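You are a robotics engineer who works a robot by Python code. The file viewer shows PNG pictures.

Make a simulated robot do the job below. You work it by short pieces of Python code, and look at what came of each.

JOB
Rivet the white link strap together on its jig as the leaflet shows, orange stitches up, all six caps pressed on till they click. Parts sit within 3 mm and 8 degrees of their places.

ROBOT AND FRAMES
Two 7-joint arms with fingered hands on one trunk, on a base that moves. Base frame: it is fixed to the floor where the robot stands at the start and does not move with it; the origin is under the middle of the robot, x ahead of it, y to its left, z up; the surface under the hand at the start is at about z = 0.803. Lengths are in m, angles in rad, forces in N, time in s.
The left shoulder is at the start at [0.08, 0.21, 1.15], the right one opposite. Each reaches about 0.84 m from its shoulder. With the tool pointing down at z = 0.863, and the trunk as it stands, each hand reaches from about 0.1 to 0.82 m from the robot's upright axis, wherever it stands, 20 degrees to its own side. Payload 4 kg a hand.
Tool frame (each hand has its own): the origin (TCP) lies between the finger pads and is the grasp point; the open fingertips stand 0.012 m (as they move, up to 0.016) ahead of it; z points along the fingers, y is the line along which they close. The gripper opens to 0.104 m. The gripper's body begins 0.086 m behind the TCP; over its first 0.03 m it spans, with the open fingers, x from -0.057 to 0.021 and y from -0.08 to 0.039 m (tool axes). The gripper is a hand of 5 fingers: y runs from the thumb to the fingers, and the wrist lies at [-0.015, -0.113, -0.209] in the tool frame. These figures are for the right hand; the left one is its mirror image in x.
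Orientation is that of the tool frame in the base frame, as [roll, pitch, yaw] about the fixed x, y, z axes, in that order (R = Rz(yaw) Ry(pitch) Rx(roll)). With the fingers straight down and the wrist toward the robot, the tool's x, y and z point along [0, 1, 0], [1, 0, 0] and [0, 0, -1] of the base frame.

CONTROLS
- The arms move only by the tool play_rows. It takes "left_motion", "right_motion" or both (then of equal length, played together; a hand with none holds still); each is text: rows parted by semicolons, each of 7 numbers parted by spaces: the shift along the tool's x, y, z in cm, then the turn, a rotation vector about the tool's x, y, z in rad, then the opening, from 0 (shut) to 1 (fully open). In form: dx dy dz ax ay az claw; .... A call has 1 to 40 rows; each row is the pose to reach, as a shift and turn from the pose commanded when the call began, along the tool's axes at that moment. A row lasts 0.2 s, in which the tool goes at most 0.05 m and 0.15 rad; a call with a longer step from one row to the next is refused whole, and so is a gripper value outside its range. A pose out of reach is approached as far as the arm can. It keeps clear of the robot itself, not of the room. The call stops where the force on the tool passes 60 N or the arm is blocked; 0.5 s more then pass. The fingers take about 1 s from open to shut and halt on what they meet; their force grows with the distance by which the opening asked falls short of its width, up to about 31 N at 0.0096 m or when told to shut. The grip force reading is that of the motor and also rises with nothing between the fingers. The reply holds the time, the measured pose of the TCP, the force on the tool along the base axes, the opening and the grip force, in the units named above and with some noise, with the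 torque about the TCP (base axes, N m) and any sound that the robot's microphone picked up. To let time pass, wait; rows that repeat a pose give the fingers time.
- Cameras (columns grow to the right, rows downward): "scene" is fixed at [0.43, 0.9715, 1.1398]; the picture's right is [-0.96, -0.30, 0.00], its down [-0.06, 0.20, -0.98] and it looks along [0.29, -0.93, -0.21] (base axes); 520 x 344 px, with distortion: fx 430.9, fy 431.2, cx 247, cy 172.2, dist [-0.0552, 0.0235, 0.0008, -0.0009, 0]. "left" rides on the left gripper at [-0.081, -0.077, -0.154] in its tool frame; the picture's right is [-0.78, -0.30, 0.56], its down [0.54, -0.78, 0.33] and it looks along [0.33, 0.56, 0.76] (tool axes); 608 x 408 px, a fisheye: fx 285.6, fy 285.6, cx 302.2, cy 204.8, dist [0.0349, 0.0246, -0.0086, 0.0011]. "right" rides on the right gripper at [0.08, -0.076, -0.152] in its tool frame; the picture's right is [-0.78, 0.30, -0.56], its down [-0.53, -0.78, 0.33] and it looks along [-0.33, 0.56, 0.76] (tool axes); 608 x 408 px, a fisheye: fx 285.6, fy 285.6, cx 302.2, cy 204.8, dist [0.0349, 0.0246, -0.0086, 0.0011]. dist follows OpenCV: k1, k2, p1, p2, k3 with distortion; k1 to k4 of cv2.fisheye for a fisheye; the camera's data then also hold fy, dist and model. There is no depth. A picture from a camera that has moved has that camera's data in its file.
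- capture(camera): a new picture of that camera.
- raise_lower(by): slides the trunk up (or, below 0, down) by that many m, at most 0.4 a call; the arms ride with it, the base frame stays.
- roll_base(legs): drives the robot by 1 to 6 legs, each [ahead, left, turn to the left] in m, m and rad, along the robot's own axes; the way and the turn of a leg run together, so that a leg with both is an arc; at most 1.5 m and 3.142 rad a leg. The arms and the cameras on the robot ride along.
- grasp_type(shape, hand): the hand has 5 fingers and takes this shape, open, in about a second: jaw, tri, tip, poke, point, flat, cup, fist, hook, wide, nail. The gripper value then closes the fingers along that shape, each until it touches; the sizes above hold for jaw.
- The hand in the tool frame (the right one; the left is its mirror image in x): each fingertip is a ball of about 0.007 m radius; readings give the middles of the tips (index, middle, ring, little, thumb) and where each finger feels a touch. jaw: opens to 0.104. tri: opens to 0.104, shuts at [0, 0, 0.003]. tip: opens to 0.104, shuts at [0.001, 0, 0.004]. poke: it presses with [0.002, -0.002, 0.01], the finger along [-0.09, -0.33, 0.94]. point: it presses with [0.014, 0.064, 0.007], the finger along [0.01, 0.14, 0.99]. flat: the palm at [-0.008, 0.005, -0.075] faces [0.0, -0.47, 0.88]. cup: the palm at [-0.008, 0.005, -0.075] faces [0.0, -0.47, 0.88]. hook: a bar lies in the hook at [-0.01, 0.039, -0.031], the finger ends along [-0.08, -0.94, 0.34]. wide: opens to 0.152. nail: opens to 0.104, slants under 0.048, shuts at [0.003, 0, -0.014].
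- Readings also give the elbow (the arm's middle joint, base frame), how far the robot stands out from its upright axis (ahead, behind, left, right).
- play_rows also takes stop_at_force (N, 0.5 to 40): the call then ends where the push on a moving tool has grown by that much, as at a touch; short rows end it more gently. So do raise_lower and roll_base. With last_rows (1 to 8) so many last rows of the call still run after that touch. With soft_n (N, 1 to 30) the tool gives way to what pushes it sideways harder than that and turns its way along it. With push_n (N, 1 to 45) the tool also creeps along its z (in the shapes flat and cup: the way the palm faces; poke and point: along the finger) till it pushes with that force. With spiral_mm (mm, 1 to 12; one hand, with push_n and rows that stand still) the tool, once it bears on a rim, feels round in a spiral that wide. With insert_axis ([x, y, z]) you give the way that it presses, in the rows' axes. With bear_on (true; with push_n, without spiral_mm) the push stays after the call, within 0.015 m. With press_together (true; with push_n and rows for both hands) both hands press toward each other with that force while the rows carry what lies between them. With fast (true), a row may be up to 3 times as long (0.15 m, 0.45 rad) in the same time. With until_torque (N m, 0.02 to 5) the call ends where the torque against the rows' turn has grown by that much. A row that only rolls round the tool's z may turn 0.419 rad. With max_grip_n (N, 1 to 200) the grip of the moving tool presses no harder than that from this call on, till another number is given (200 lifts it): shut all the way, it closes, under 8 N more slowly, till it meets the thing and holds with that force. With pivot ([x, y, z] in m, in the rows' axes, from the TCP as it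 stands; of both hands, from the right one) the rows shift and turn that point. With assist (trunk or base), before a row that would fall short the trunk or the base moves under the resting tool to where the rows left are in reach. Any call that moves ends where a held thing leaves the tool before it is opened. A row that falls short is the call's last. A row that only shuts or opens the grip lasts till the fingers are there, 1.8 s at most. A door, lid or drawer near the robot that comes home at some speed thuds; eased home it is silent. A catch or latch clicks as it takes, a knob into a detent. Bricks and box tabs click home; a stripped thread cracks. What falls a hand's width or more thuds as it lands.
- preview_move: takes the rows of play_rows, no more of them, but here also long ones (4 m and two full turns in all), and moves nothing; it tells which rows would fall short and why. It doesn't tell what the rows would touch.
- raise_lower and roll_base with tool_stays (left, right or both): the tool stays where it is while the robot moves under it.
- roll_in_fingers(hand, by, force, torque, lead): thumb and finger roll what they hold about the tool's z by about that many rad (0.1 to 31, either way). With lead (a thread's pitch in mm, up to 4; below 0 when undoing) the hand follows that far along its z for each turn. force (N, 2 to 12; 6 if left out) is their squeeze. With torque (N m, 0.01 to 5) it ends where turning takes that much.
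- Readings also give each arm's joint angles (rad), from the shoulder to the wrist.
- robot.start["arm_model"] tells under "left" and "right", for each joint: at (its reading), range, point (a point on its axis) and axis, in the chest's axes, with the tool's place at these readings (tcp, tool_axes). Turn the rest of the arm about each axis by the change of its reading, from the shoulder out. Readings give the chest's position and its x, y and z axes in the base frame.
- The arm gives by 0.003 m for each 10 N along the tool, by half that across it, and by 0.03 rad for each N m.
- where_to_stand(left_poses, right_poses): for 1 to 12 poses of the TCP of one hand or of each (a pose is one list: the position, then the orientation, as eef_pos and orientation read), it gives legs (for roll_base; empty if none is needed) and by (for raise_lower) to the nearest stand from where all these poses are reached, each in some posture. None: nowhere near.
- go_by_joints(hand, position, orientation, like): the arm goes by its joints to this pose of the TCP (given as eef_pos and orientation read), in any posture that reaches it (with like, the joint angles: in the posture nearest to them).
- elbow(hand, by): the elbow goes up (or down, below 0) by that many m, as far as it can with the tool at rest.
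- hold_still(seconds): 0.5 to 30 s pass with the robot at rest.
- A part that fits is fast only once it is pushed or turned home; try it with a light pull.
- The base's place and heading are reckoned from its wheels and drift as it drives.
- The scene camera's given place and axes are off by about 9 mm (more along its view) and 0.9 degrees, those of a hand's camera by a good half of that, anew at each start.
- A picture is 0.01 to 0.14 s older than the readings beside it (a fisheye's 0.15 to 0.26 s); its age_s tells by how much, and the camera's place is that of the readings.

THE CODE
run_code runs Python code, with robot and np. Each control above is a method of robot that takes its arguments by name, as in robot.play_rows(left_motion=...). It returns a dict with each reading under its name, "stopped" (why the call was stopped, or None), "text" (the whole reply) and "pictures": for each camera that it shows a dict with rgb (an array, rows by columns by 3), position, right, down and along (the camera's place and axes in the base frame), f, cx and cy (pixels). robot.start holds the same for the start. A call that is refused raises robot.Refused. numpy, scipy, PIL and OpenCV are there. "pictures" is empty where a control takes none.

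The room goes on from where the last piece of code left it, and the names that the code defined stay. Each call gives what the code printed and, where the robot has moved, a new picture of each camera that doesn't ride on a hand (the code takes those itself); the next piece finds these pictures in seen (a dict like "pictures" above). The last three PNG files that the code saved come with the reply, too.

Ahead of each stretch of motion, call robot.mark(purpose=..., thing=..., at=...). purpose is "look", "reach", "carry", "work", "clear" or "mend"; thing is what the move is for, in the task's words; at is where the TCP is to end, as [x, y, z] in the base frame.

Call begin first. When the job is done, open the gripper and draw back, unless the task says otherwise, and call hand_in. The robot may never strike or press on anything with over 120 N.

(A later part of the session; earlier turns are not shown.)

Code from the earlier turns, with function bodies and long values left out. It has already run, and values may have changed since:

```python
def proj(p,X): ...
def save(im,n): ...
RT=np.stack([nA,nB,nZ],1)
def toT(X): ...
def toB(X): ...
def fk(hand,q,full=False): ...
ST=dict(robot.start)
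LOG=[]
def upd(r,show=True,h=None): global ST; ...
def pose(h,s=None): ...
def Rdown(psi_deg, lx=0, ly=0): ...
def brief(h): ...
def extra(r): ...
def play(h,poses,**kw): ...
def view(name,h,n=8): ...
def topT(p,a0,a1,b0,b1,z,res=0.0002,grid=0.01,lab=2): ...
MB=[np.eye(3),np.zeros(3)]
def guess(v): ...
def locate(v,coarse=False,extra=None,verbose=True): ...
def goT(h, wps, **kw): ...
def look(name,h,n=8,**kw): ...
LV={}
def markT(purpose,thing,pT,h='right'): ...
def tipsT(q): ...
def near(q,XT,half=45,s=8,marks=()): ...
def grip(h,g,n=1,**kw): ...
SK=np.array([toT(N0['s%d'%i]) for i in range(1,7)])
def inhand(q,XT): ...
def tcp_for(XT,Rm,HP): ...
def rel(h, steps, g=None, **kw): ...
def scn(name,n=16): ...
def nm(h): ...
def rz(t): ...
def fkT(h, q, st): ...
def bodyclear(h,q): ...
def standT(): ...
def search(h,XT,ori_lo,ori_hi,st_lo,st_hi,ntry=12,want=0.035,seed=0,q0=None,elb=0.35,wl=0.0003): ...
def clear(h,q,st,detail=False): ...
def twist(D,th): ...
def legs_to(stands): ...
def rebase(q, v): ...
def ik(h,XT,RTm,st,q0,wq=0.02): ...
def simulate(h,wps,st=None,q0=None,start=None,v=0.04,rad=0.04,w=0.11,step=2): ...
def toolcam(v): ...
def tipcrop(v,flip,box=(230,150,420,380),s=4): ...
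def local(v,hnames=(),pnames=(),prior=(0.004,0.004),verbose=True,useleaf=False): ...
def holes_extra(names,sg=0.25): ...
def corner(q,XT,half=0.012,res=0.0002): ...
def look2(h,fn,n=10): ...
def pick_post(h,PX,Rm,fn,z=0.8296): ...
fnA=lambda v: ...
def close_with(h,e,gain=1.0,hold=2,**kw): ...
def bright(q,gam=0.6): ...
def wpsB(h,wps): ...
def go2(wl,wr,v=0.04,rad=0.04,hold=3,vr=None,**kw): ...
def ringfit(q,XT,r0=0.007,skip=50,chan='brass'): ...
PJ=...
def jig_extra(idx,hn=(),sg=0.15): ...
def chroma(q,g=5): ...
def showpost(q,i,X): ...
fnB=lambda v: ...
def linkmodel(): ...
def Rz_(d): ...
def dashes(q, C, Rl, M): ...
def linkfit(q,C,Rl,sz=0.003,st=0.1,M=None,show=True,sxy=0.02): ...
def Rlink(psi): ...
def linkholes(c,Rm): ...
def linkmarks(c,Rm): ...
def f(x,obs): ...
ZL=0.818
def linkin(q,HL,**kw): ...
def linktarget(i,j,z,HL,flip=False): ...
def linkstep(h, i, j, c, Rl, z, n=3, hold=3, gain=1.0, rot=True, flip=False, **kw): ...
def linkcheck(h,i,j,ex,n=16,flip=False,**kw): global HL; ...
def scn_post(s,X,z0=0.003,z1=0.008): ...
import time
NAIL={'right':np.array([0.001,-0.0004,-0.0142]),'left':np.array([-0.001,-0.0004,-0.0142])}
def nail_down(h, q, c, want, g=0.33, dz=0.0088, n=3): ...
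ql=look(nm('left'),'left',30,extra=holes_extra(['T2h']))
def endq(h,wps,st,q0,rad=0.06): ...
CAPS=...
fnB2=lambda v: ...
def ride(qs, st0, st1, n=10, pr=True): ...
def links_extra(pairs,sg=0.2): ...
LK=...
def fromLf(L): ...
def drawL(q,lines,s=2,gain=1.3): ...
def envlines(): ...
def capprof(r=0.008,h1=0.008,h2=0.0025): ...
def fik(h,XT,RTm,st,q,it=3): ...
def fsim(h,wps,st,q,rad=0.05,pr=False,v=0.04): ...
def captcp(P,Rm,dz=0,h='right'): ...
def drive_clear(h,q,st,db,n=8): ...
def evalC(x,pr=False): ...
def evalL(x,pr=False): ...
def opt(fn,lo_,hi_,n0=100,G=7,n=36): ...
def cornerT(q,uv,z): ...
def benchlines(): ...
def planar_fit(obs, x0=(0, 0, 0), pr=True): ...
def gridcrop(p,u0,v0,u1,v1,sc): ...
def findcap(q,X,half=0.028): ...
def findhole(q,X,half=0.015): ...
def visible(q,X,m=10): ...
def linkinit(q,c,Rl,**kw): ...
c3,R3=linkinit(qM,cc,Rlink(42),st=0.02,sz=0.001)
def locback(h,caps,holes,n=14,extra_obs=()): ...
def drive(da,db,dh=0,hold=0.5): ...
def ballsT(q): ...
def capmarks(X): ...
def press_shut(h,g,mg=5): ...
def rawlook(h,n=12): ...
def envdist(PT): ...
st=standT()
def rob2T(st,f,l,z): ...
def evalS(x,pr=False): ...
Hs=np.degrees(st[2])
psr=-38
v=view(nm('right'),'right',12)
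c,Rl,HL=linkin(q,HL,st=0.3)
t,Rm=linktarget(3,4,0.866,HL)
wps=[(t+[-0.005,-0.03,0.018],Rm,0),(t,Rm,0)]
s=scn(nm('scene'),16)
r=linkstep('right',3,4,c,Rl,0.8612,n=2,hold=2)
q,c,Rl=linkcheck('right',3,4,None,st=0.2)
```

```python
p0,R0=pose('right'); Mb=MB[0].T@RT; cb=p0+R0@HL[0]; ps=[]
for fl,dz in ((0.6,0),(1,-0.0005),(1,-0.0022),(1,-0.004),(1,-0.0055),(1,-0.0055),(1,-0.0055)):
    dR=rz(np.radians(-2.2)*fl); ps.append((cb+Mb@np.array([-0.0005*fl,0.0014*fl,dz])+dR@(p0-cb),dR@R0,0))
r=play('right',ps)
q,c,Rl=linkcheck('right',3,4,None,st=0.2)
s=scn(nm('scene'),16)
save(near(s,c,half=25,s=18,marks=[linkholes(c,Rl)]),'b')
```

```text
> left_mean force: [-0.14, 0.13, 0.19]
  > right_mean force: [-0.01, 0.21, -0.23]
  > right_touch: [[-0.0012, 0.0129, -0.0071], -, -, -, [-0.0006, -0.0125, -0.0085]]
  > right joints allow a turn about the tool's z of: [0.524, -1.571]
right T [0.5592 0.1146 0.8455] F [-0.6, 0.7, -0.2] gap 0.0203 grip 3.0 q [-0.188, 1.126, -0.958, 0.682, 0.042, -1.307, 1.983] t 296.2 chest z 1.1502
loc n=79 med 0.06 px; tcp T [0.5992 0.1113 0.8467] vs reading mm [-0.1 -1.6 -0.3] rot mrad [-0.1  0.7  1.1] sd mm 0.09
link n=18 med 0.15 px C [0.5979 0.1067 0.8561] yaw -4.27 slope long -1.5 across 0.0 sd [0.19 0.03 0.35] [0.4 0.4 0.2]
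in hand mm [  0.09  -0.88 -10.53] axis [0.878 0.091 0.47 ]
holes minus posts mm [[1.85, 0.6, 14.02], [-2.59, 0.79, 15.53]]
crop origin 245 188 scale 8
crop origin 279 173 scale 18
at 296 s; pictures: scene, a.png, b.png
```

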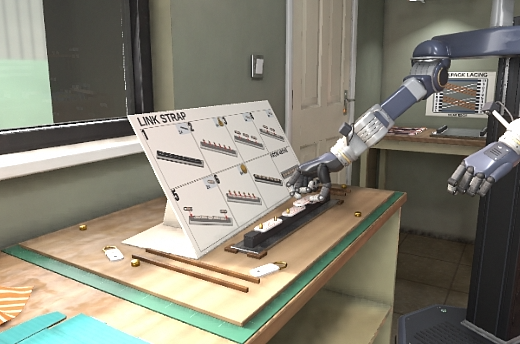

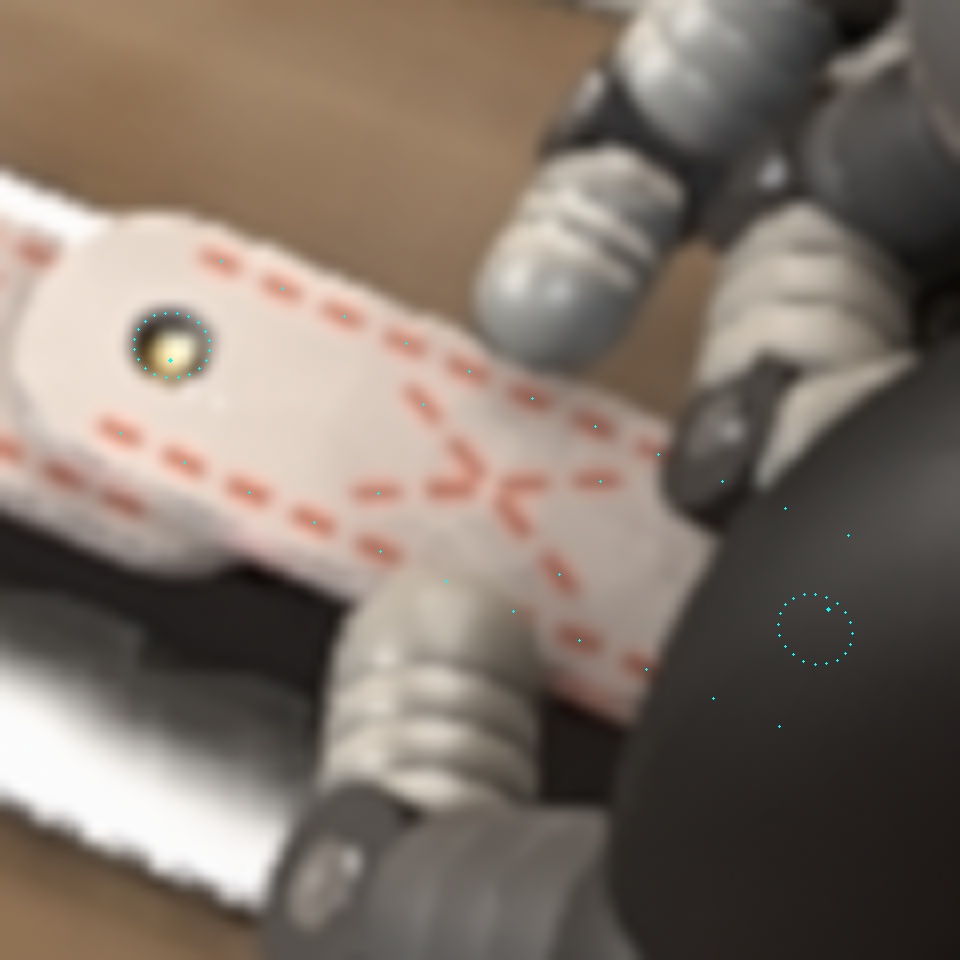

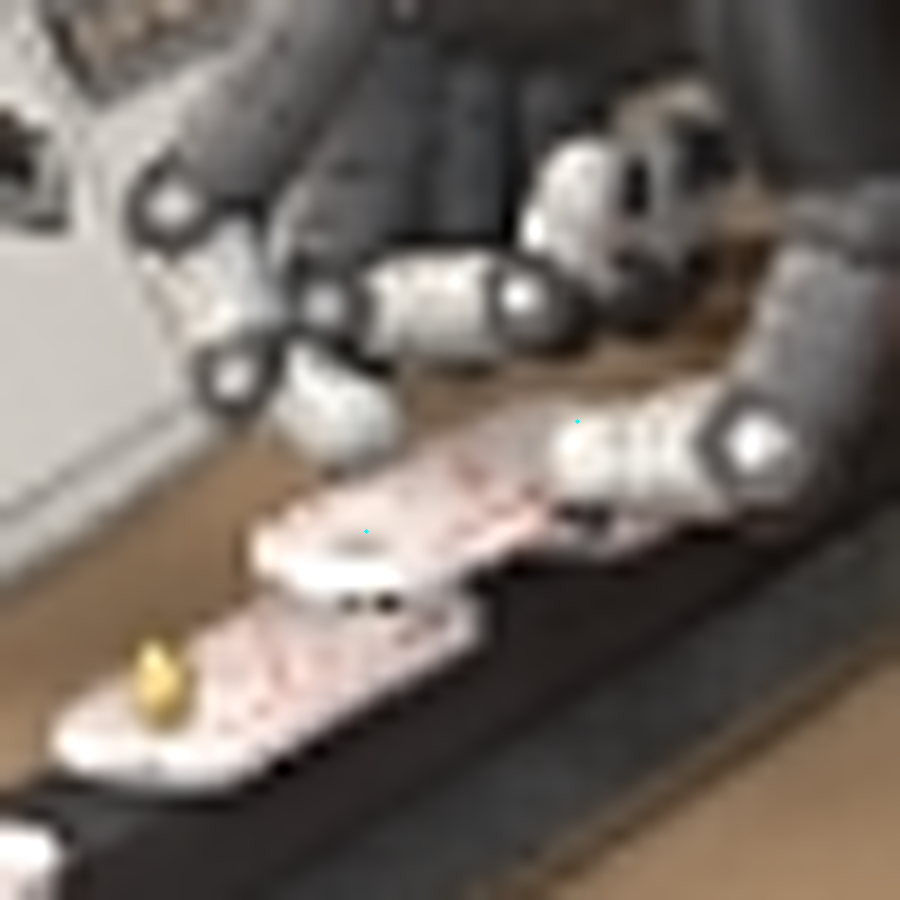

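```python
vl=view(nm('left'),'left',30); ql2=guess(vl); save(ql2['rgb'],'b')
print(proj(ql2,toB(c)), ST['right_fingertips'])
q2=look(nm('right'),'right',30)
rr=linkfit(q2,*LK[(2,3)],st=0.1); rr=linkfit(q2,*LK[(0,1)],st=0.1)
print([ (l['time_s'],l['right_fingertips'][0],l['right_fingertips'][4]) for l in LOG[-8:]])
save(near(q2,c+[0,0.02,0],half=100,s=5),'a')
```

```text
[418.15206828  56.71308941] [[0.002, 0.0176, -0.0118], [-0.0082, -0.0034, -0.0543], [-0.0251, -0.004, -0.0607], [-0.0365, -0.0076, -0.0669], [0.0034, -0.0186, -0.0152]]
loc n=79 med 0.06 px; tcp T [0.5992 0.1113 0.8467] vs reading mm [-0.1 -1.6 -0.3] rot mrad [-0.1  0.7  1.1] sd mm 0.09
link n=23 med 0.08 px C [0.5998 0.1651 0.8458] yaw -1.58 slope long 0.4 across 0.2 sd [0.19 0.12 0.36] [0.3 0.3 0.1]
link n=26 med 0.08 px C [0.6025 0.2852 0.8446] yaw -2.59 slope long 0.2 across -0.0 sd [0.26 0.48 0.49] [0.2 0.2 0.1]
[(279.2, [0.0029, 0.0167, -0.0141], [0.0038, -0.0202, -0.0148]), (281.4, [0.0029, 0.0167, -0.0141], [0.0038, -0.0202, -0.0148]), (285.6, [0.0029, 0.0167, -0.0141], [0.0038, -0.0202, -0.0148]), (290.2, [0.0029, 0.0167, -0.0141], [0.0038, -0.0202, -0.0148]), (290.8, [0.0029, 0.0167, -0.0141], [0.0038, -0.0202, -0.0148]), (293.8, [0.0028, 0.0177, -0.0129], [0.0021, -0.0184, -0.0151]), (294.7, [0.0028, 0.0177, -0.0129], [0.0015, -0.0193, -0.0143]), (296.2, [0.002, 0.0176, -0.0118], [0.0034, -0.0186, -0.0152])]
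crop origin 178 137 scale 5
at 296 s; pictures: b.png, a.png
```

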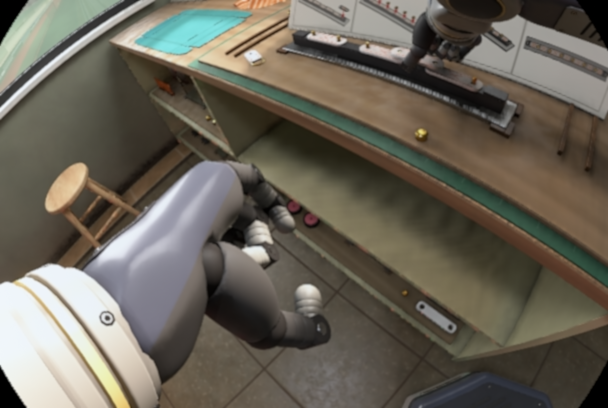

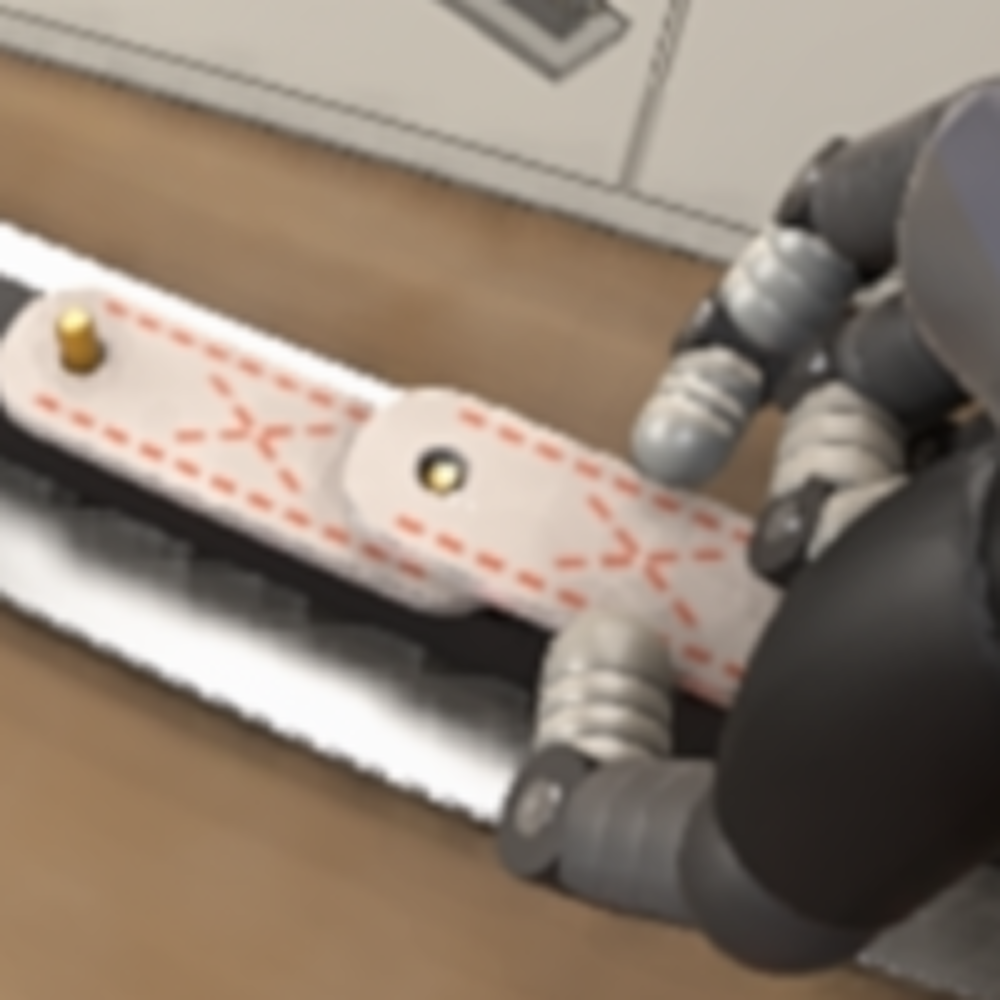

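```python
p0,R0=pose('right'); Mb=MB[0].T@RT; cb=p0+R0@HL[0]; ps=[]
for fl,dz in ((0.5,0),(1,-0.0008),(1,-0.0025),(1,-0.0045),(1,-0.0055),(1,-0.0055)):
    dR=rz(np.radians(3.0)*fl); ps.append((cb+Mb@np.array([0.0003*fl,-0.0005*fl,dz])+dR@(p0-cb),dR@R0,0))
r=play('right',ps)
q,c,Rl=linkcheck('right',3,4,None,st=0.2)
s=scn(nm('scene'),16)
save(near(s,c,half=25,s=18,marks=[linkholes(c,Rl)]),'b')
```

```text
> right_touch: [[-0.0009, 0.0125, -0.0072], -, -, -, [-0.0014, -0.013, -0.0079]]
  > right joints allow a turn about the tool's z of: [0.524, -1.571]
right T [0.5592 0.1141 0.8398] F [0.7, 0.7, 1.3] gap 0.0202 grip 3.0 q [-0.162, 1.101, -0.962, 0.716, 0.044, -1.271, 1.948] t 297.5 chest z 1.1502
loc n=72 med 0.07 px; tcp T [0.599  0.1106 0.8416] vs reading mm [-0.3 -1.8  0.3] rot mrad [-1.7  0.5 -0.4] sd mm 0.10
link n=18 med 0.16 px C [0.5981 0.106  0.8507] yaw -1.74 slope long -0.7 across 0.2 sd [0.18 0.04 0.34] [0.4 0.4 0.2]
in hand mm [  0.03  -0.79 -10.31] axis [0.882 0.095 0.461]
holes minus posts mm [[0.69, -0.03, 9.0], [-1.12, -0.0, 9.74]]
crop origin 245 188 scale 8
crop origin 279 175 scale 18
at 298 s; pictures: scene, a.png, b.png
```

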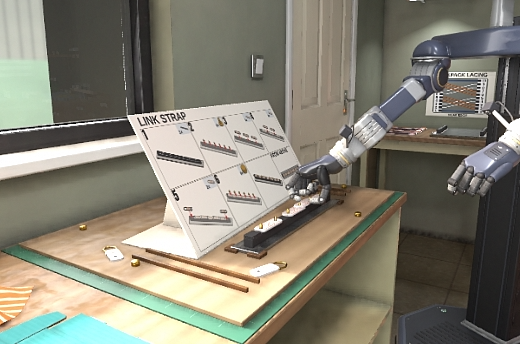

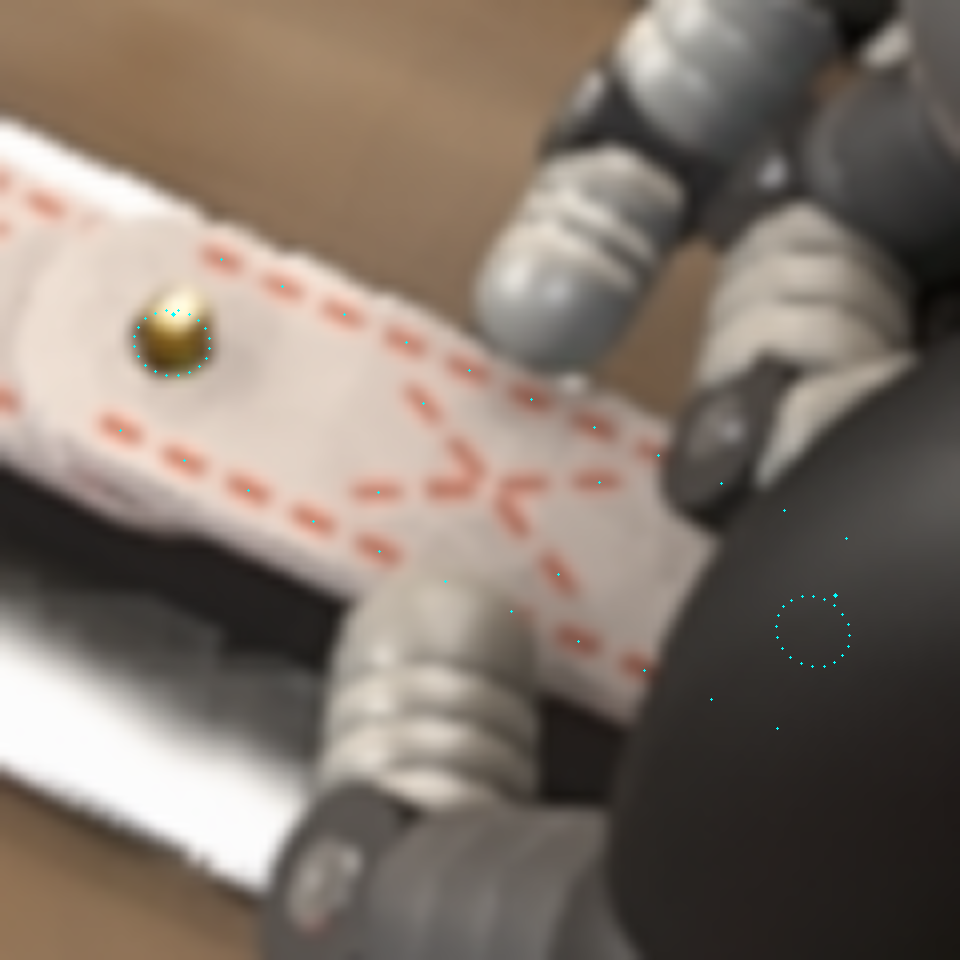

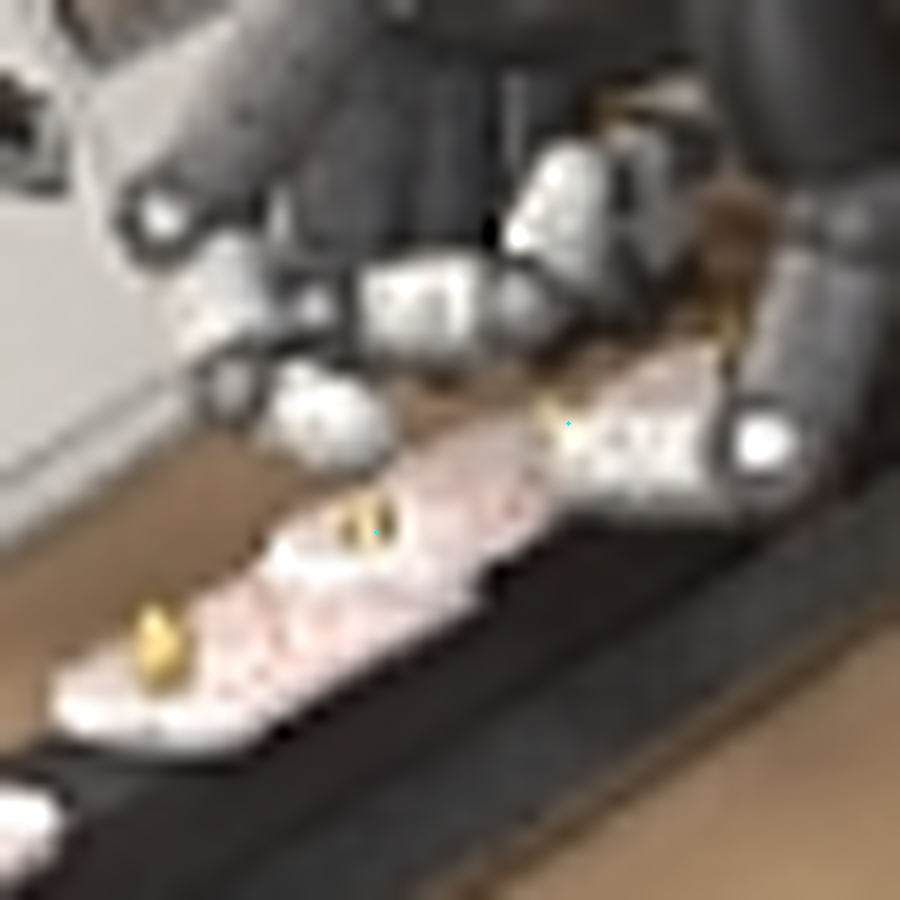

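```python
markT('clear','upper link',[0.595,0.09,0.885],'right')
pT=toT(q['tcp'][0]); Rm=q['tcp'][1]
r=rel('right',[(0,0,-0.0004,0.2),(0,0,-0.0004,0.38),(0,0,0.0,0.38)])
markT('reach','upper link',[0.97,-0.2,0.807],'right')
r=goT('right',[(pT+[-0.002,0,0.045],None,0.38),([0.60,-0.02,0.885],Rdown(10,0,22),0.38)],v=0.035,rad=0.025,hold=2)
q=look(nm('right'),'right',20)
save(topT(q,0.57,0.63,-0.03,0.35,0.848,res=0.0003,grid=0),'a')
cc=(PJ[3]+PJ[4])/2; cc[2]=0.85; LK[(3,4)]=linkfit(q,cc,Rlink(-1),st=0.1)
s=scn(nm('scene'),16); save(near(s,SK[3],half=45,s=11),'b')
R3_=Rdown(41.5,0,3); t3=tcp_for([c3[0],c3[1],0.8208+0.012],R3_,NAIL['right'])
wps=[([0.62,-0.25,0.88],Rdown(28,0,18),0.38),([0.92,-0.28,0.85],R3_,0.38),(t3+[-0.002,-0.005,0.012],R3_,0.38),(t3,R3_,0.38)]
q1,*rest=fsim('right',wps+[(t3-[0,0,0.012],R3_)],standT(),np.array(ST['right_joint angles']),rad=0.07,pr=2); print(rest)
```

```text
> right joints allow a turn about the tool's z of: [0.524, -1.571]
right T [0.5585 0.1144 0.8389] F [-0.6, 0.7, 0.5] gap 0.0403 grip 0.0 q [-0.164, 1.101, -0.962, 0.714, 0.044, -1.269, 1.95] t 299.2 chest z 1.1502
  > left_mean force: [0.37, -0.1, 0.0]
  > right_mean force: [0.0, -0.16, -0.05]
  > right joints allow a turn about the tool's z of: [1.745, -1.571]
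right T [ 0.5638 -0.0164  0.8843] F [0.3, 0.2, -0.1] gap 0.0403 grip 0.0 q [0.251, 0.906, -1.037, 1.484, 0.101, -1.639, 1.709] t 301.3 chest z 1.1503
loc n=69 med 0.07 px; tcp T [ 0.6015 -0.0196  0.8854] vs reading mm [ 0.6 -1.5 -0.4] rot mrad [1.7 0.7 2.6] sd mm 0.15
link n=26 med 0.09 px C [0.5979 0.1066 0.8495] yaw -1.38 slope long -0.0 across 0.2 sd [0.19 0.3  0.51] [0.3 0.3 0.1]
crop origin 254 162 scale 11
0 [ 0.601 -0.028  0.889] e 0.0000 body 0.080 0.094 hand8-panel (table 0.090) [ 0.28  0.89 -1.05  1.52  0.1  -1.64  1.69] elb [ 0.61 -0.39  0.96]
2 [ 0.606 -0.09   0.886] e 0.0000 body 0.088 0.092 hand8-panel (table 0.089) [ 0.51  0.77 -1.13  1.78  0.1  -1.67  1.55] elb [ 0.62 -0.45  0.93]
4 [ 0.613 -0.168  0.883] e 0.0000 body 0.095 0.090 hand10-panel (table 0.087) [ 0.86  0.61 -1.26  2.05  0.12 -1.65  1.31] elb [ 0.6  -0.53  0.9 ]
6 [ 0.634 -0.232  0.879] e 0.0000 body 0.096 0.081 hand8-panel (table 0.083) [ 1.29  0.5  -1.39  2.19  0.24 -1.57  0.98] elb [ 0.56 -0.59  0.89]
8 [ 0.694 -0.257  0.873] e 0.0000 body 0.107 0.057 hand8-panel (table 0.078) [ 1.41  0.6  -1.33  2.08  0.43 -1.48  0.76] elb [ 0.57 -0.62  0.9 ]
10 [ 0.772 -0.265  0.865] e 0.0000 body 0.122 0.060 hand5-panel (table 0.072) [ 1.37  0.75 -1.22  1.84  0.59 -1.36  0.57] elb [ 0.61 -0.62  0.93]
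12 [ 0.849 -0.273  0.857] e 0.0000 body 0.134 0.093 hand14-panel (table 0.065) [ 1.31  0.89 -1.16  1.56  0.73 -1.24  0.36] elb [ 0.64 -0.62  0.96]
14 [ 0.92  -0.267  0.848] e 0.0000 body 0.140 0.063 hand14-panel (table 0.056) [ 1.18  1.02 -1.11  1.23  0.84 -1.11  0.16] elb [ 0.67 -0.59  0.99]
16 [ 0.965 -0.21   0.832] e 0.0000 body 0.134 0.024 hand14-panel (table 0.040) [ 0.92  1.13 -1.05  0.83  0.91 -0.97  0.08] elb [ 0.7  -0.53  1.01]
18 [ 0.971 -0.2    0.807] e 0.0000 body 0.131 0.021 hand7-wall (table 0.015) [ 0.86  1.12 -1.05  0.72  0.92 -0.89  0.04] elb [ 0.69 -0.51  1.01]
[np.float64(0.021189429071507573), np.float64(8.034395317690443e-08), np.float64(0.07981221903508327), np.float64(0.33672885908209427)]
at 301 s; pictures: scene, a.png, b.png
```

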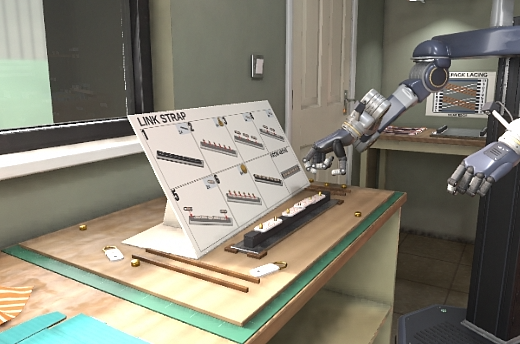

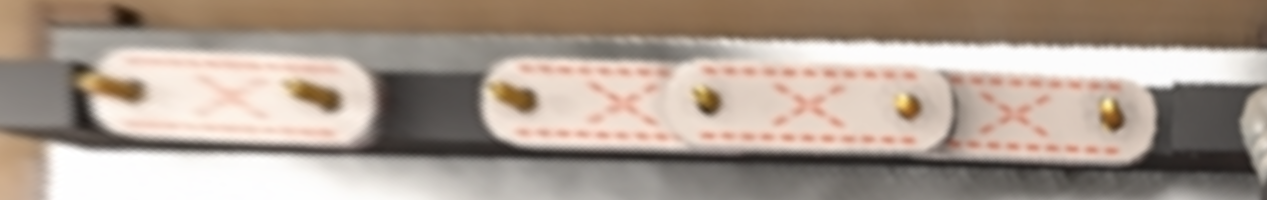

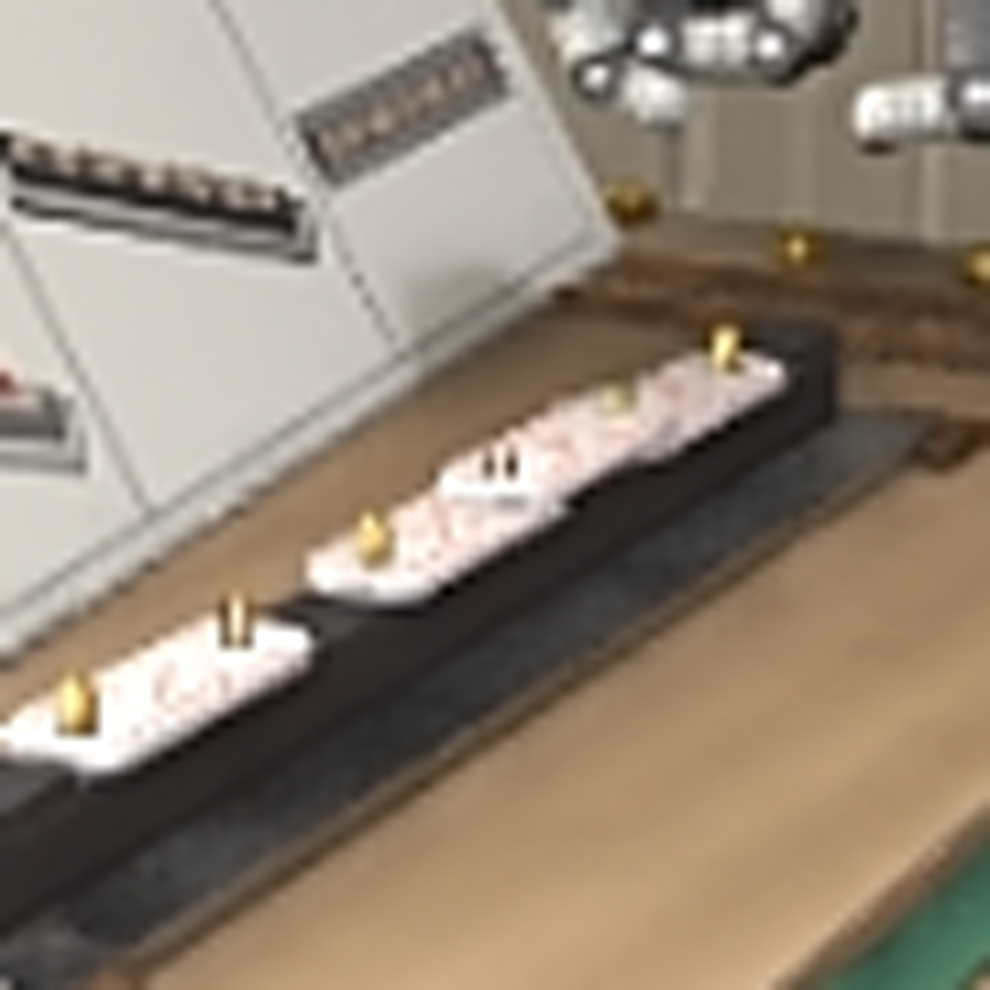

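```python
r=goT('right',wps,v=0.04,rad=0.07,hold=3)
print(clear('right',np.array(ST['right_joint angles']),standT(),True))
q=rawlook('right',14)
c,Rl=linkfit(q,c3,R3,st=0.01) or linkinit(q,c3,R3,st=0.01)
print('link in hand',inhand(q,c)*1000, ST['right_fingertips'])
save(near(q,c,half=55,s=8,marks=[tipsT(q)]+linkmarks(c,Rl)),'a')
```

```text
> left_mean force: [0.09, -0.1, -0.09]
  > right_mean force: [0.02, 0.01, 0.03]
  > right joints allow a turn about the tool's z of: [1.222, -0.698]
right T [ 0.9379 -0.1859  0.8154] F [0.8, -0.3, -0.5] gap 0.0403 grip 0.1 q [0.874, 1.134, -1.051, 0.754, 0.93, -0.923, 0.056] t 306.4 chest z 1.1491
0.021 hand7-wall (table 0.028)
link n=23 med 0.16 px C [ 0.9709 -0.1998  0.8177] yaw 41.97 slope long 0.1 across -0.1 sd [0.18 0.02 0.28] [0.3 0.3 0.1]
link in hand [-0.96841473 -1.89902115 -1.25509442] [[0.0021, 0.0272, -0.0143], [-0.0092, -0.0037, -0.0474], [-0.0245, -0.0066, -0.0563], [-0.0372, -0.0082, -0.0623], [0.0012, -0.0269, -0.0143]]
crop origin 243 198 scale 8
at 306 s; pictures: scene, a.png
```

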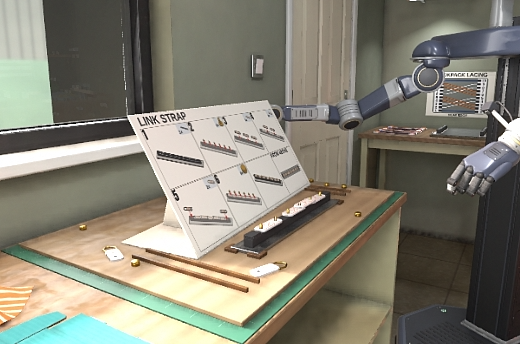

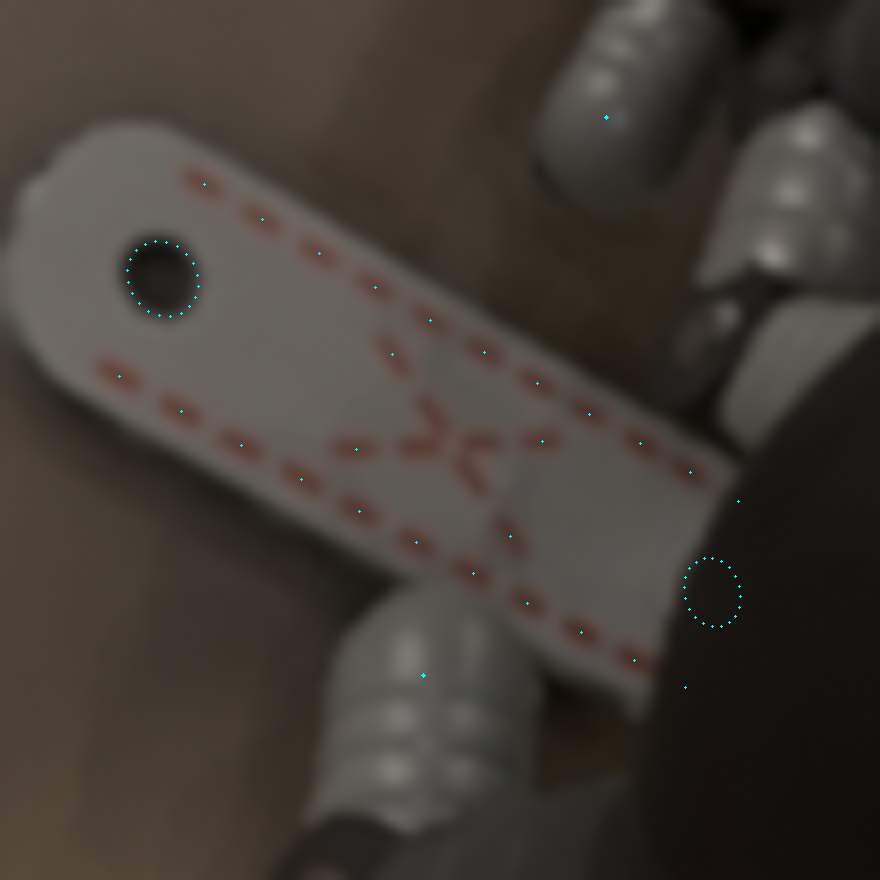

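```python
r=nail_down('right',q,c,(-0.0003,-0.0005),g=0.33,dz=0.0092)
if ST['right_wrist_force'][2]<1.2: r=grip('right',0.33,n=2,push_n=3)
q=rawlook('right',10); c,Rl=linkfit(q,c,Rl,st=0.01); print('link in hand',inhand(q,c)*1000); HL=(inhand(q,c),q['tcp'][1].T@RT@Rl)
assert abs(HL[0][1])<0.003 and HL[0][2]<-0.0095
r=grip('right',0,n=2,push_n=3,max_grip_n=5)
markT('carry','upper link',[0.60,0.225,0.84],'right')
if ST['right_finger_gap']>0.015: r=rel('right',[(0,0,0.004),(0,-0.001,0.011),(-0.001,-0.004,0.018),(-0.002,-0.008,0.024),(-0.002,-0.010,0.026),(-0.002,-0.010,0.026)])
q=rawlook('right',10); c,Rl,HL=linkin(q,HL,st=0.3)
save(near(q,c,half=55,s=8,marks=linkmarks(c,Rl)),'a')
```

```text
shift mm [-0.9 -1.1 -8. ]
  > right joints allow a turn about the tool's z of: [1.222, -0.698]
right T [ 0.936  -0.1883  0.8074] F [0.0, -0.2, 0.4] gap 0.0351 grip 0.1 q [0.873, 1.122, -1.051, 0.747, 0.927, -0.909, 0.051] t 307.5 chest z 1.1491
  > left_mean force: [0.33, -0.12, 0.37]
  > right_mean force: [0.39, -0.25, 0.54]
  > right_touch: [[0.0056, 0.021, -0.007], -, -, -, -]
  > right joints allow a turn about the tool's z of: [1.222, -0.698]
right T [ 0.9372 -0.1871  0.8049] F [1.1, 1.0, 2.8] gap 0.0354 grip 0.1 q [0.871, 1.115, -1.051, 0.742, 0.923, -0.899, 0.047] t 308.5 chest z 1.1492
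[[0.0019, 0.025, -0.014], [0.0016, -0.0252, -0.0144]]
link n=19 med 0.10 px C [ 0.9717 -0.2008  0.8175] yaw 41.82 slope long -0.0 across -0.2 sd [0.18 0.03 0.27] [0.2 0.3 0.1]
link in hand [ -1.35126444  -0.66639811 -11.60760766]
  > left_mean force: [0.0, 0.26, 0.28]
  > right_mean force: [0.44, -0.08, 3.82]
  > right_touch: [[0.0032, 0.0127, -0.0078], -, -, -, [0.0013, -0.0142, -0.0108]]
  > right joints allow a turn about the tool's z of: [1.222, -0.698]
right T [ 0.9369 -0.187   0.8049] F [0.5, 0.9, 3.3] gap 0.0221 grip 4.6 q [0.867, 1.117, -1.049, 0.737, 0.925, -0.899, 0.045] t 309.4 chest z 1.1491
[[0.001, 0.0174, -0.0142], [0.0019, -0.0198, -0.0151]]
  > right_touch: [[-0.0013, 0.0118, -0.0083], -, -, -, [-0.0017, -0.0143, -0.0069]]
  > right joints allow a turn about the tool's z of: [1.396, -0.698]
right T [ 0.9344 -0.1985  0.8295] F [0.2, -0.5, 0.1] gap 0.0205 grip 4.9 q [0.918, 1.133, -1.04, 0.831, 0.913, -0.976, 0.072] t 310.7 chest z 1.1491
link n=19 med 0.26 px C [ 0.9685 -0.2126  0.8406] yaw 40.92 slope long -7.3 across -2.8 sd [0.27 0.04 0.41] [0.4 0.5 0.2]
in hand mm [ -1.62  -1.08 -10.1 ] axis [0.983 0.011 0.183]
crop origin 252 195 scale 8
at 311 s; pictures: scene, a.png
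```

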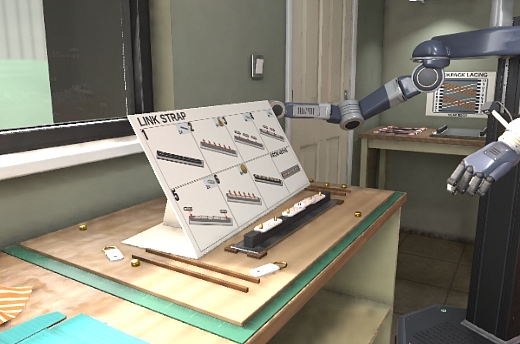

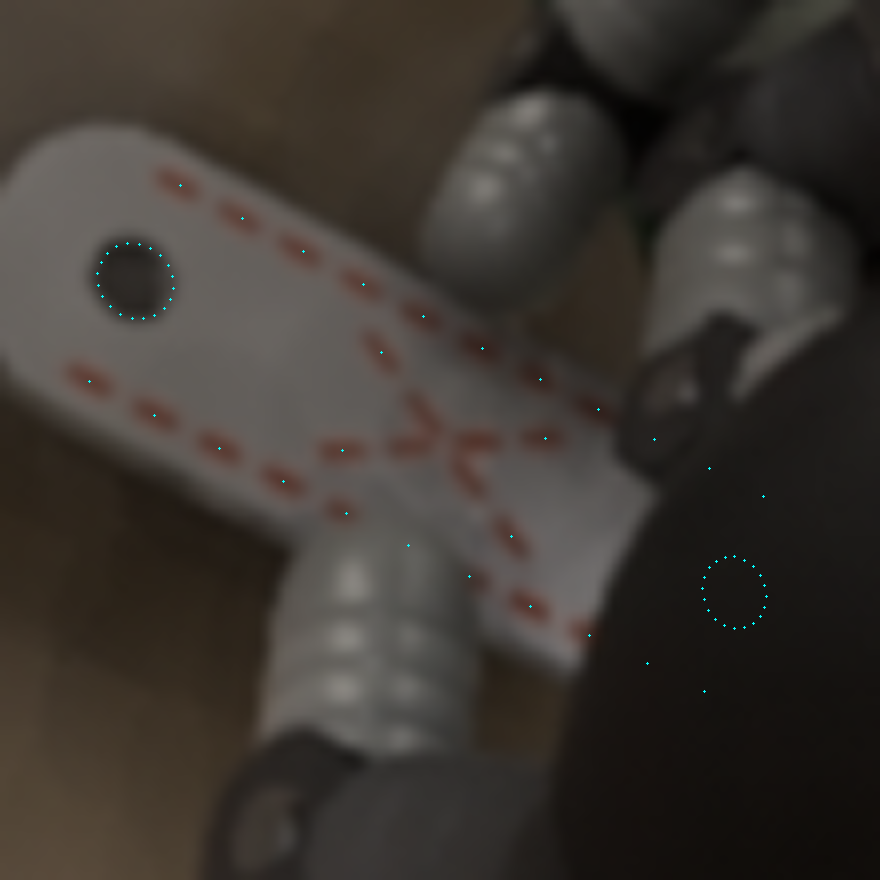

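```python
qa=LV['l137']; qb=[LV[k] for k in LV if k.startswith('r') and visible(LV[k],np.array([0.53,0.425,0.818]),25)]
qb.sort(key=lambda q_:np.linalg.norm(toT(q_['position'])-[0.53,0.425,0.818])); print(len(qb),[toT(q_['position']).round(2) for q_ in qb[:3]])
save(np.hstack([topT(ql,0.775,0.875,0.47,0.555,ZL,res=0.00015,grid=0.005,lab=4),topT(qb[0],0.475,0.575,0.37,0.465,ZL,res=0.00015,grid=0.005,lab=4)]),'a')
```

```text
3 [array([0.4 , 0.36, 0.97]), array([0.4 , 0.35, 0.98]), array([0.4 , 0.36, 1.  ])]
at 311 s; pictures: a.png
```

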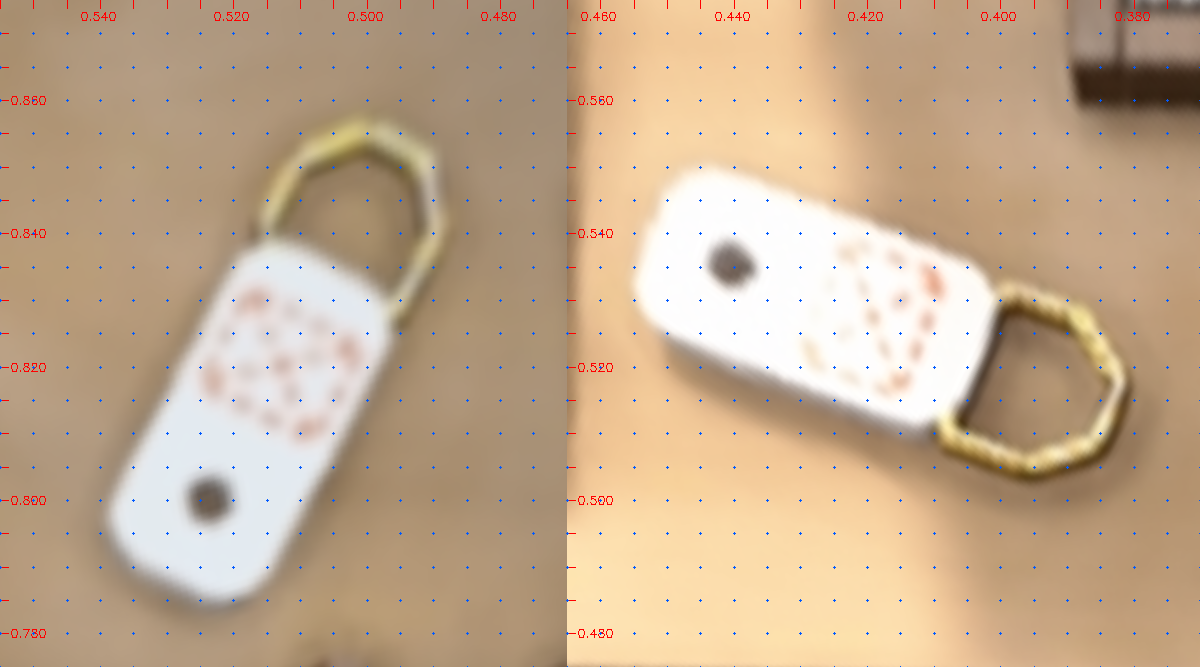

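```python
T1h=np.array([0.5355,0.4405,ZL]); T1d=np.array([-0.355,-0.935,0]); T2h=np.array([0.8002,0.5235,ZL]); T2d=np.array([0.885,-0.466,0])
st=standT(); qL0=np.array(ST['left_joint angles']); qR0=np.array(ST['right_joint angles'])
def swivel(h,q,st,dz,n=6):
    p,Rt,pts,_=fkT(h,q,st); z0=pts[3][2]
    for k in range(n*3):
        p_,Rt_,pts,axs=fk(h,q,True); J=np.vstack([np.cross(axs,p_-pts).T,0.2*axs.T]); nv=np.linalg.svd(J)[2][-1]
        g=(fk(h,q+nv*1e-3,True)[2][3][2]-pts[3][2])/1e-3; e=z0+dz-fkT(h,q,st)[2][3][2]
        if abs(e)<0.002 or abs(g)<1e-3: break
        q,_=fik(h,p,Rt,st,q+nv*np.clip(e/g,-0.1,0.1))
    return q
PSI_T1=np.degrees(np.arctan2(-0.355,0.935)); PSI_T2=np.degrees(np.arctan2(-0.885,-0.466))
def evalA(x,pr=False):
    a,b,H,cz,el=x; S=np.array([a,b,np.radians(H),cz]); out=[]
    def run(h,w,q,nme,rad=0.05):
        if pr: print(nme)
        q,m,e,bb,l=fsim(h,w,S,q,rad=rad,pr=pr); out.append((m,e,bb,l)); return q
    qL,*_=fsim('left',[(rob2T(st,0.40,0.33,0.93),Rdown(np.degrees(st[2])-30))],st,qL0); qL=swivel('left',qL,st,el)
    qR,*_=fsim('right',[([0.90,-0.28,0.86],Rdown(41,0,5)),([0.60,-0.28,0.90],Rdown(55,0,10))],st,qR0)
    t,Rm=linktarget(1,2,0.85,HL); qR=run('right',[(t+[-0.01,-0.02,0.04],Rm),(t,Rm)],qR,'link')
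    g=T1h+0.024*T1d; g[2]=0.807; R1=Rdown(PSI_T1); qR=run('right',[(t+[0,0,0.05],Rm),(g+[0,0,0.05],R1),(g,R1)],qR,'T1')
    p6=np.r_[PJ[5][:2],0.84]+[0,-0.024,0]; qR=run('right',[(g+[0,0,0.06],R1),(p6+[-0.02,0.02,0.04],Rdown(-1,0,10)),(p6,Rdown(-1,0,10))],qR,'post6')
    g=T2h+0.024*T2d; g[2]=0.807; R2_=Rdown(PSI_T2); qL=run('left',[(g+[-0.05,0.04,0.07],R2_),(g+[0,0,0.03],R2_),(g,R2_)],qL,'T2')
    p1=np.r_[PJ[0][:2],0.84]+[0,0.024,0]; qL=run('left',[(g+[0,0.01,0.06],R2_),([0.63,0.53,0.89],Rdown(-50)),(p1+[-0.01,0.02,0.04],Rdown(-1,0,-10)),(p1,Rdown(-1,0,-10))],qL,'post1')
    g=np.r_[CAPS['C4'][:2],0.807]; R4=Rdown(-30); qL=run('left',[(p1+[-0.01,0.02,0.05],Rdown(-1,0,-10)),([0.63,0.53,0.90],Rdown(-40)),([0.88,0.60,0.87],Rdown(-45)),(g+[0,0.02,0.03],R4),(g,R4)],qL,'C4',0.08)
    p2=np.r_[PJ[1][:2],0.85]; qL=run('left',[(g+[0,0.02,0.03],R4),([0.88,0.60,0.87],Rdown(-45)),([0.63,0.53,0.90],Rdown(-40)),(p2+[0,0.02,0.04],Rdown(-35)),(p2,Rdown(-35))],qL,'post2',0.08)
    o=np.array(out); ms=np.minimum(o[:,0],0.035)
    if pr: print(o.round(3))
    return ms.min()+0.3*ms.mean()-3*o[:,1].max()+min(0,o[:,2].min()-0.02)+0.05*min(0,o[:,3].min()-0.25),None
t0=time.time(); xA=opt(evalA,np.array([0.08,0.28,-50,1.12,0]),np.array([0.17,0.52,-5,1.28,0.12]),n0=50,G=5,n=20); print(time.time()-t0)
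evalA(xA,5)
```

```text
0.0182 [0.152, 0.514, -37.031, 1.156, 0.063]
50.92290019989014
link
0 [0.333 0.112 0.905] e 0.0000 body 0.114 0.324 arm12-table (table 0.139) [ 1.44  0.65 -1.42  2.31  0.65 -1.59  0.56] elb [-0.02  0.15  0.92]
5 [0.498 0.174 0.889] e 0.0000 body 0.107 0.171 hand8-panel (table 0.095) [ 0.68  0.89 -1.23  1.82  0.79 -1.38  0.51] elb [0.12 0.07 0.96]
10 [0.601 0.229 0.84 ] e 0.0000 body 0.087 0.052 hand8-panel (table 0.046) [ 0.29  0.98 -1.19  1.35  0.92 -1.13  0.29] elb [0.22 0.09 0.98]
T1
0 [0.601 0.229 0.847] e 0.0000 body 0.087 0.055 hand8-panel (table 0.053) [ 0.29  0.99 -1.19  1.36  0.93 -1.15  0.29] elb [0.22 0.09 0.99]
5 [0.558 0.34  0.871] e 0.0000 body 0.072 0.099 hand8-panel (table 0.078) [ 0.09  0.98 -1.31  1.69  0.52 -1.45  0.98] elb [0.26 0.12 0.99]
10 [0.527 0.418 0.807] e 0.0000 body 0.045 0.094 hand8-panel (table 0.015) [-0.18  0.88 -1.44  1.62  0.25 -1.59  1.37] elb [0.28 0.18 0.96]
post6
0 [0.527 0.418 0.815] e 0.0000 body 0.045 0.096 hand8-panel (table 0.023) [-0.19  0.89 -1.43  1.63  0.26 -1.61  1.37] elb [0.29 0.18 0.97]
5 [0.542 0.296 0.871] e 0.0000 body 0.083 0.117 hand8-panel (table 0.079) [ 0.24  0.96 -1.35  1.77  0.49 -1.46  0.96] elb [0.23 0.1  0.98]
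10 [0.564 0.108 0.877] e 0.0000 body 0.111 0.112 hand8-panel (table 0.084) [ 0.57  1.07 -1.22  1.41  1.03 -1.14  0.17] elb [0.16 0.05 1.01]
15 [ 0.596 -0.007  0.84 ] e 0.0000 body 0.105 0.074 hand8-panel (table 0.047) [ 0.43  1.16 -1.07  0.76  1.37 -1.06 -0.46] elb [0.2  0.05 1.03]
T2
0 [0.672 0.537 0.934] e 0.0000 body 0.153 0.063 hand8-panel (table 0.142) [ 1.62  1.15 -1.33  1.95  1.45 -1.32 -0.32] elb [0.48 0.87 1.03]
5 [0.726 0.545 0.903] e 0.0000 body 0.155 0.042 hand6-panel (table 0.111) [ 1.42  1.18 -1.29  1.49  1.7  -1.45 -1.01] elb [0.52 0.84 1.04]
10 [0.797 0.532 0.856] e 0.0000 body 0.146 0.053 hand5-panel (table 0.064) [ 1.04  1.25 -1.28  0.84  1.79 -1.62 -1.64] elb [0.59 0.76 1.06]
13 [0.821 0.512 0.807] e 0.0000 body 0.137 0.080 hand5-panel (table 0.015) [ 0.87  1.23 -1.28  0.56  1.78 -1.56 -1.79] elb [0.61 0.72 1.05]
post1
0 [0.821 0.514 0.815] e 0.0000 body 0.138 0.077 hand5-panel (table 0.023) [ 0.88  1.24 -1.28  0.58  1.79 -1.57 -1.78] elb [0.61 0.72 1.05]
5 [0.764 0.525 0.874] e 0.0000 body 0.153 0.027 hand5-panel (table 0.082) [ 1.27  1.19 -1.31  1.27  1.71 -1.41 -1.14] elb [0.55 0.81 1.04]
10 [0.676 0.528 0.884] e 0.0000 body 0.149 0.038 hand8-panel (table 0.092) [ 1.65  1.08 -1.48  1.92  1.33 -1.2  -0.32] elb [0.47 0.87 1.01]
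15 [0.619 0.479 0.887] e 0.0000 body 0.139 0.055 hand8-panel (table 0.095) [ 1.56  0.91 -1.61  2.26  0.67 -1.38  0.62] elb [0.47 0.84 0.97]
20 [0.596 0.372 0.881] e 0.0000 body 0.104 0.059 arm5-table (table 0.059) [ 0.81  0.74 -1.43  2.11  0.17 -1.85  1.41] elb [0.54 0.69 0.93]
23 [0.603 0.339 0.84 ] e 0.0000 body 0.095 0.045 hand8-panel (table 0.047) [ 0.71  0.7  -1.45  1.94  0.08 -1.76  1.52] elb [0.53 0.67 0.93]
C4
0 [0.602 0.341 0.847] e 0.0000 body 0.096 0.050 hand8-panel (table 0.052) [ 0.7   0.71 -1.44  1.96  0.09 -1.78  1.51] elb [0.53 0.67 0.93]
5 [0.612 0.445 0.895] e 0.0000 body 0.126 0.062 hand8-panel (table 0.071) [ 1.27  0.8  -1.51  2.27  0.41 -1.65  0.97] elb [0.5  0.77 0.95]
10 [0.692 0.547 0.893] e 0.0000 body 0.143 0.054 hand8-panel (table 0.101) [ 1.68  1.   -1.45  2.03  0.99 -1.28  0.16] elb [0.45 0.86 0.99]
15 [0.868 0.581 0.87 ] e 0.0000 body 0.152 0.097 hand14-panel (table 0.078) [ 1.32  1.15 -1.26  1.23  1.29 -1.1  -0.36] elb [0.54 0.82 1.03]
20 [0.992 0.465 0.83 ] e 0.0000 body 0.125 0.019 hand7-wall (table 0.038) [ 0.65  1.29 -1.18  0.37  1.25 -0.82 -0.24] elb [0.63 0.65 1.07]
22 [0.994 0.447 0.807] e 0.0000 body 0.117 0.017 hand7-wall (table 0.015) [ 0.54  1.28 -1.15  0.21  1.29 -0.75 -0.32] elb [0.63 0.62 1.06]
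post2
0 [0.994 0.452 0.814] e 0.0000 body 0.120 0.017 hand7-wall (table 0.022) [ 0.57  1.29 -1.16  0.26  1.28 -0.77 -0.3 ] elb [0.63 0.63 1.07]
5 [0.892 0.572 0.865] e 0.0000 body 0.151 0.082 hand14-panel (table 0.073) [ 1.24  1.17 -1.24  1.12  1.28 -1.06 -0.36] elb [0.56 0.8  1.03]
10 [0.713 0.553 0.89 ] e 0.0000 body 0.145 0.057 hand5-panel (table 0.098) [ 1.65  1.02 -1.42  1.95  1.03 -1.25  0.1 ] elb [0.46 0.86 1.  ]
15 [0.617 0.42  0.896] e 0.0000 body 0.135 0.056 hand11-panel (table 0.102) [ 1.18  0.93 -1.48  2.18  0.59 -1.52  0.76] elb [0.54 0.77 0.98]
20 [0.601 0.259 0.857] e 0.0000 body 0.100 0.063 hand11-panel (table 0.065) [ 0.49  0.96 -1.38  1.73  0.4  -1.52  1.08] elb [0.58 0.62 0.98]
21 [0.601 0.255 0.85 ] e 0.0000 body 0.099 0.060 hand11-panel (table 0.058) [ 0.49  0.95 -1.39  1.71  0.39 -1.5   1.09] elb [0.58 0.61 0.98]
[[0.052 0.    0.087 0.255]
 [0.055 0.    0.045 0.352]
 [0.074 0.    0.045 0.313]
 [0.042 0.    0.137 0.245]
 [0.025 0.    0.095 0.124]
 [0.017 0.    0.096 0.111]
 [0.017 0.    0.099 0.184]]
at 311 s; pictures: none, as the robot has not moved
```

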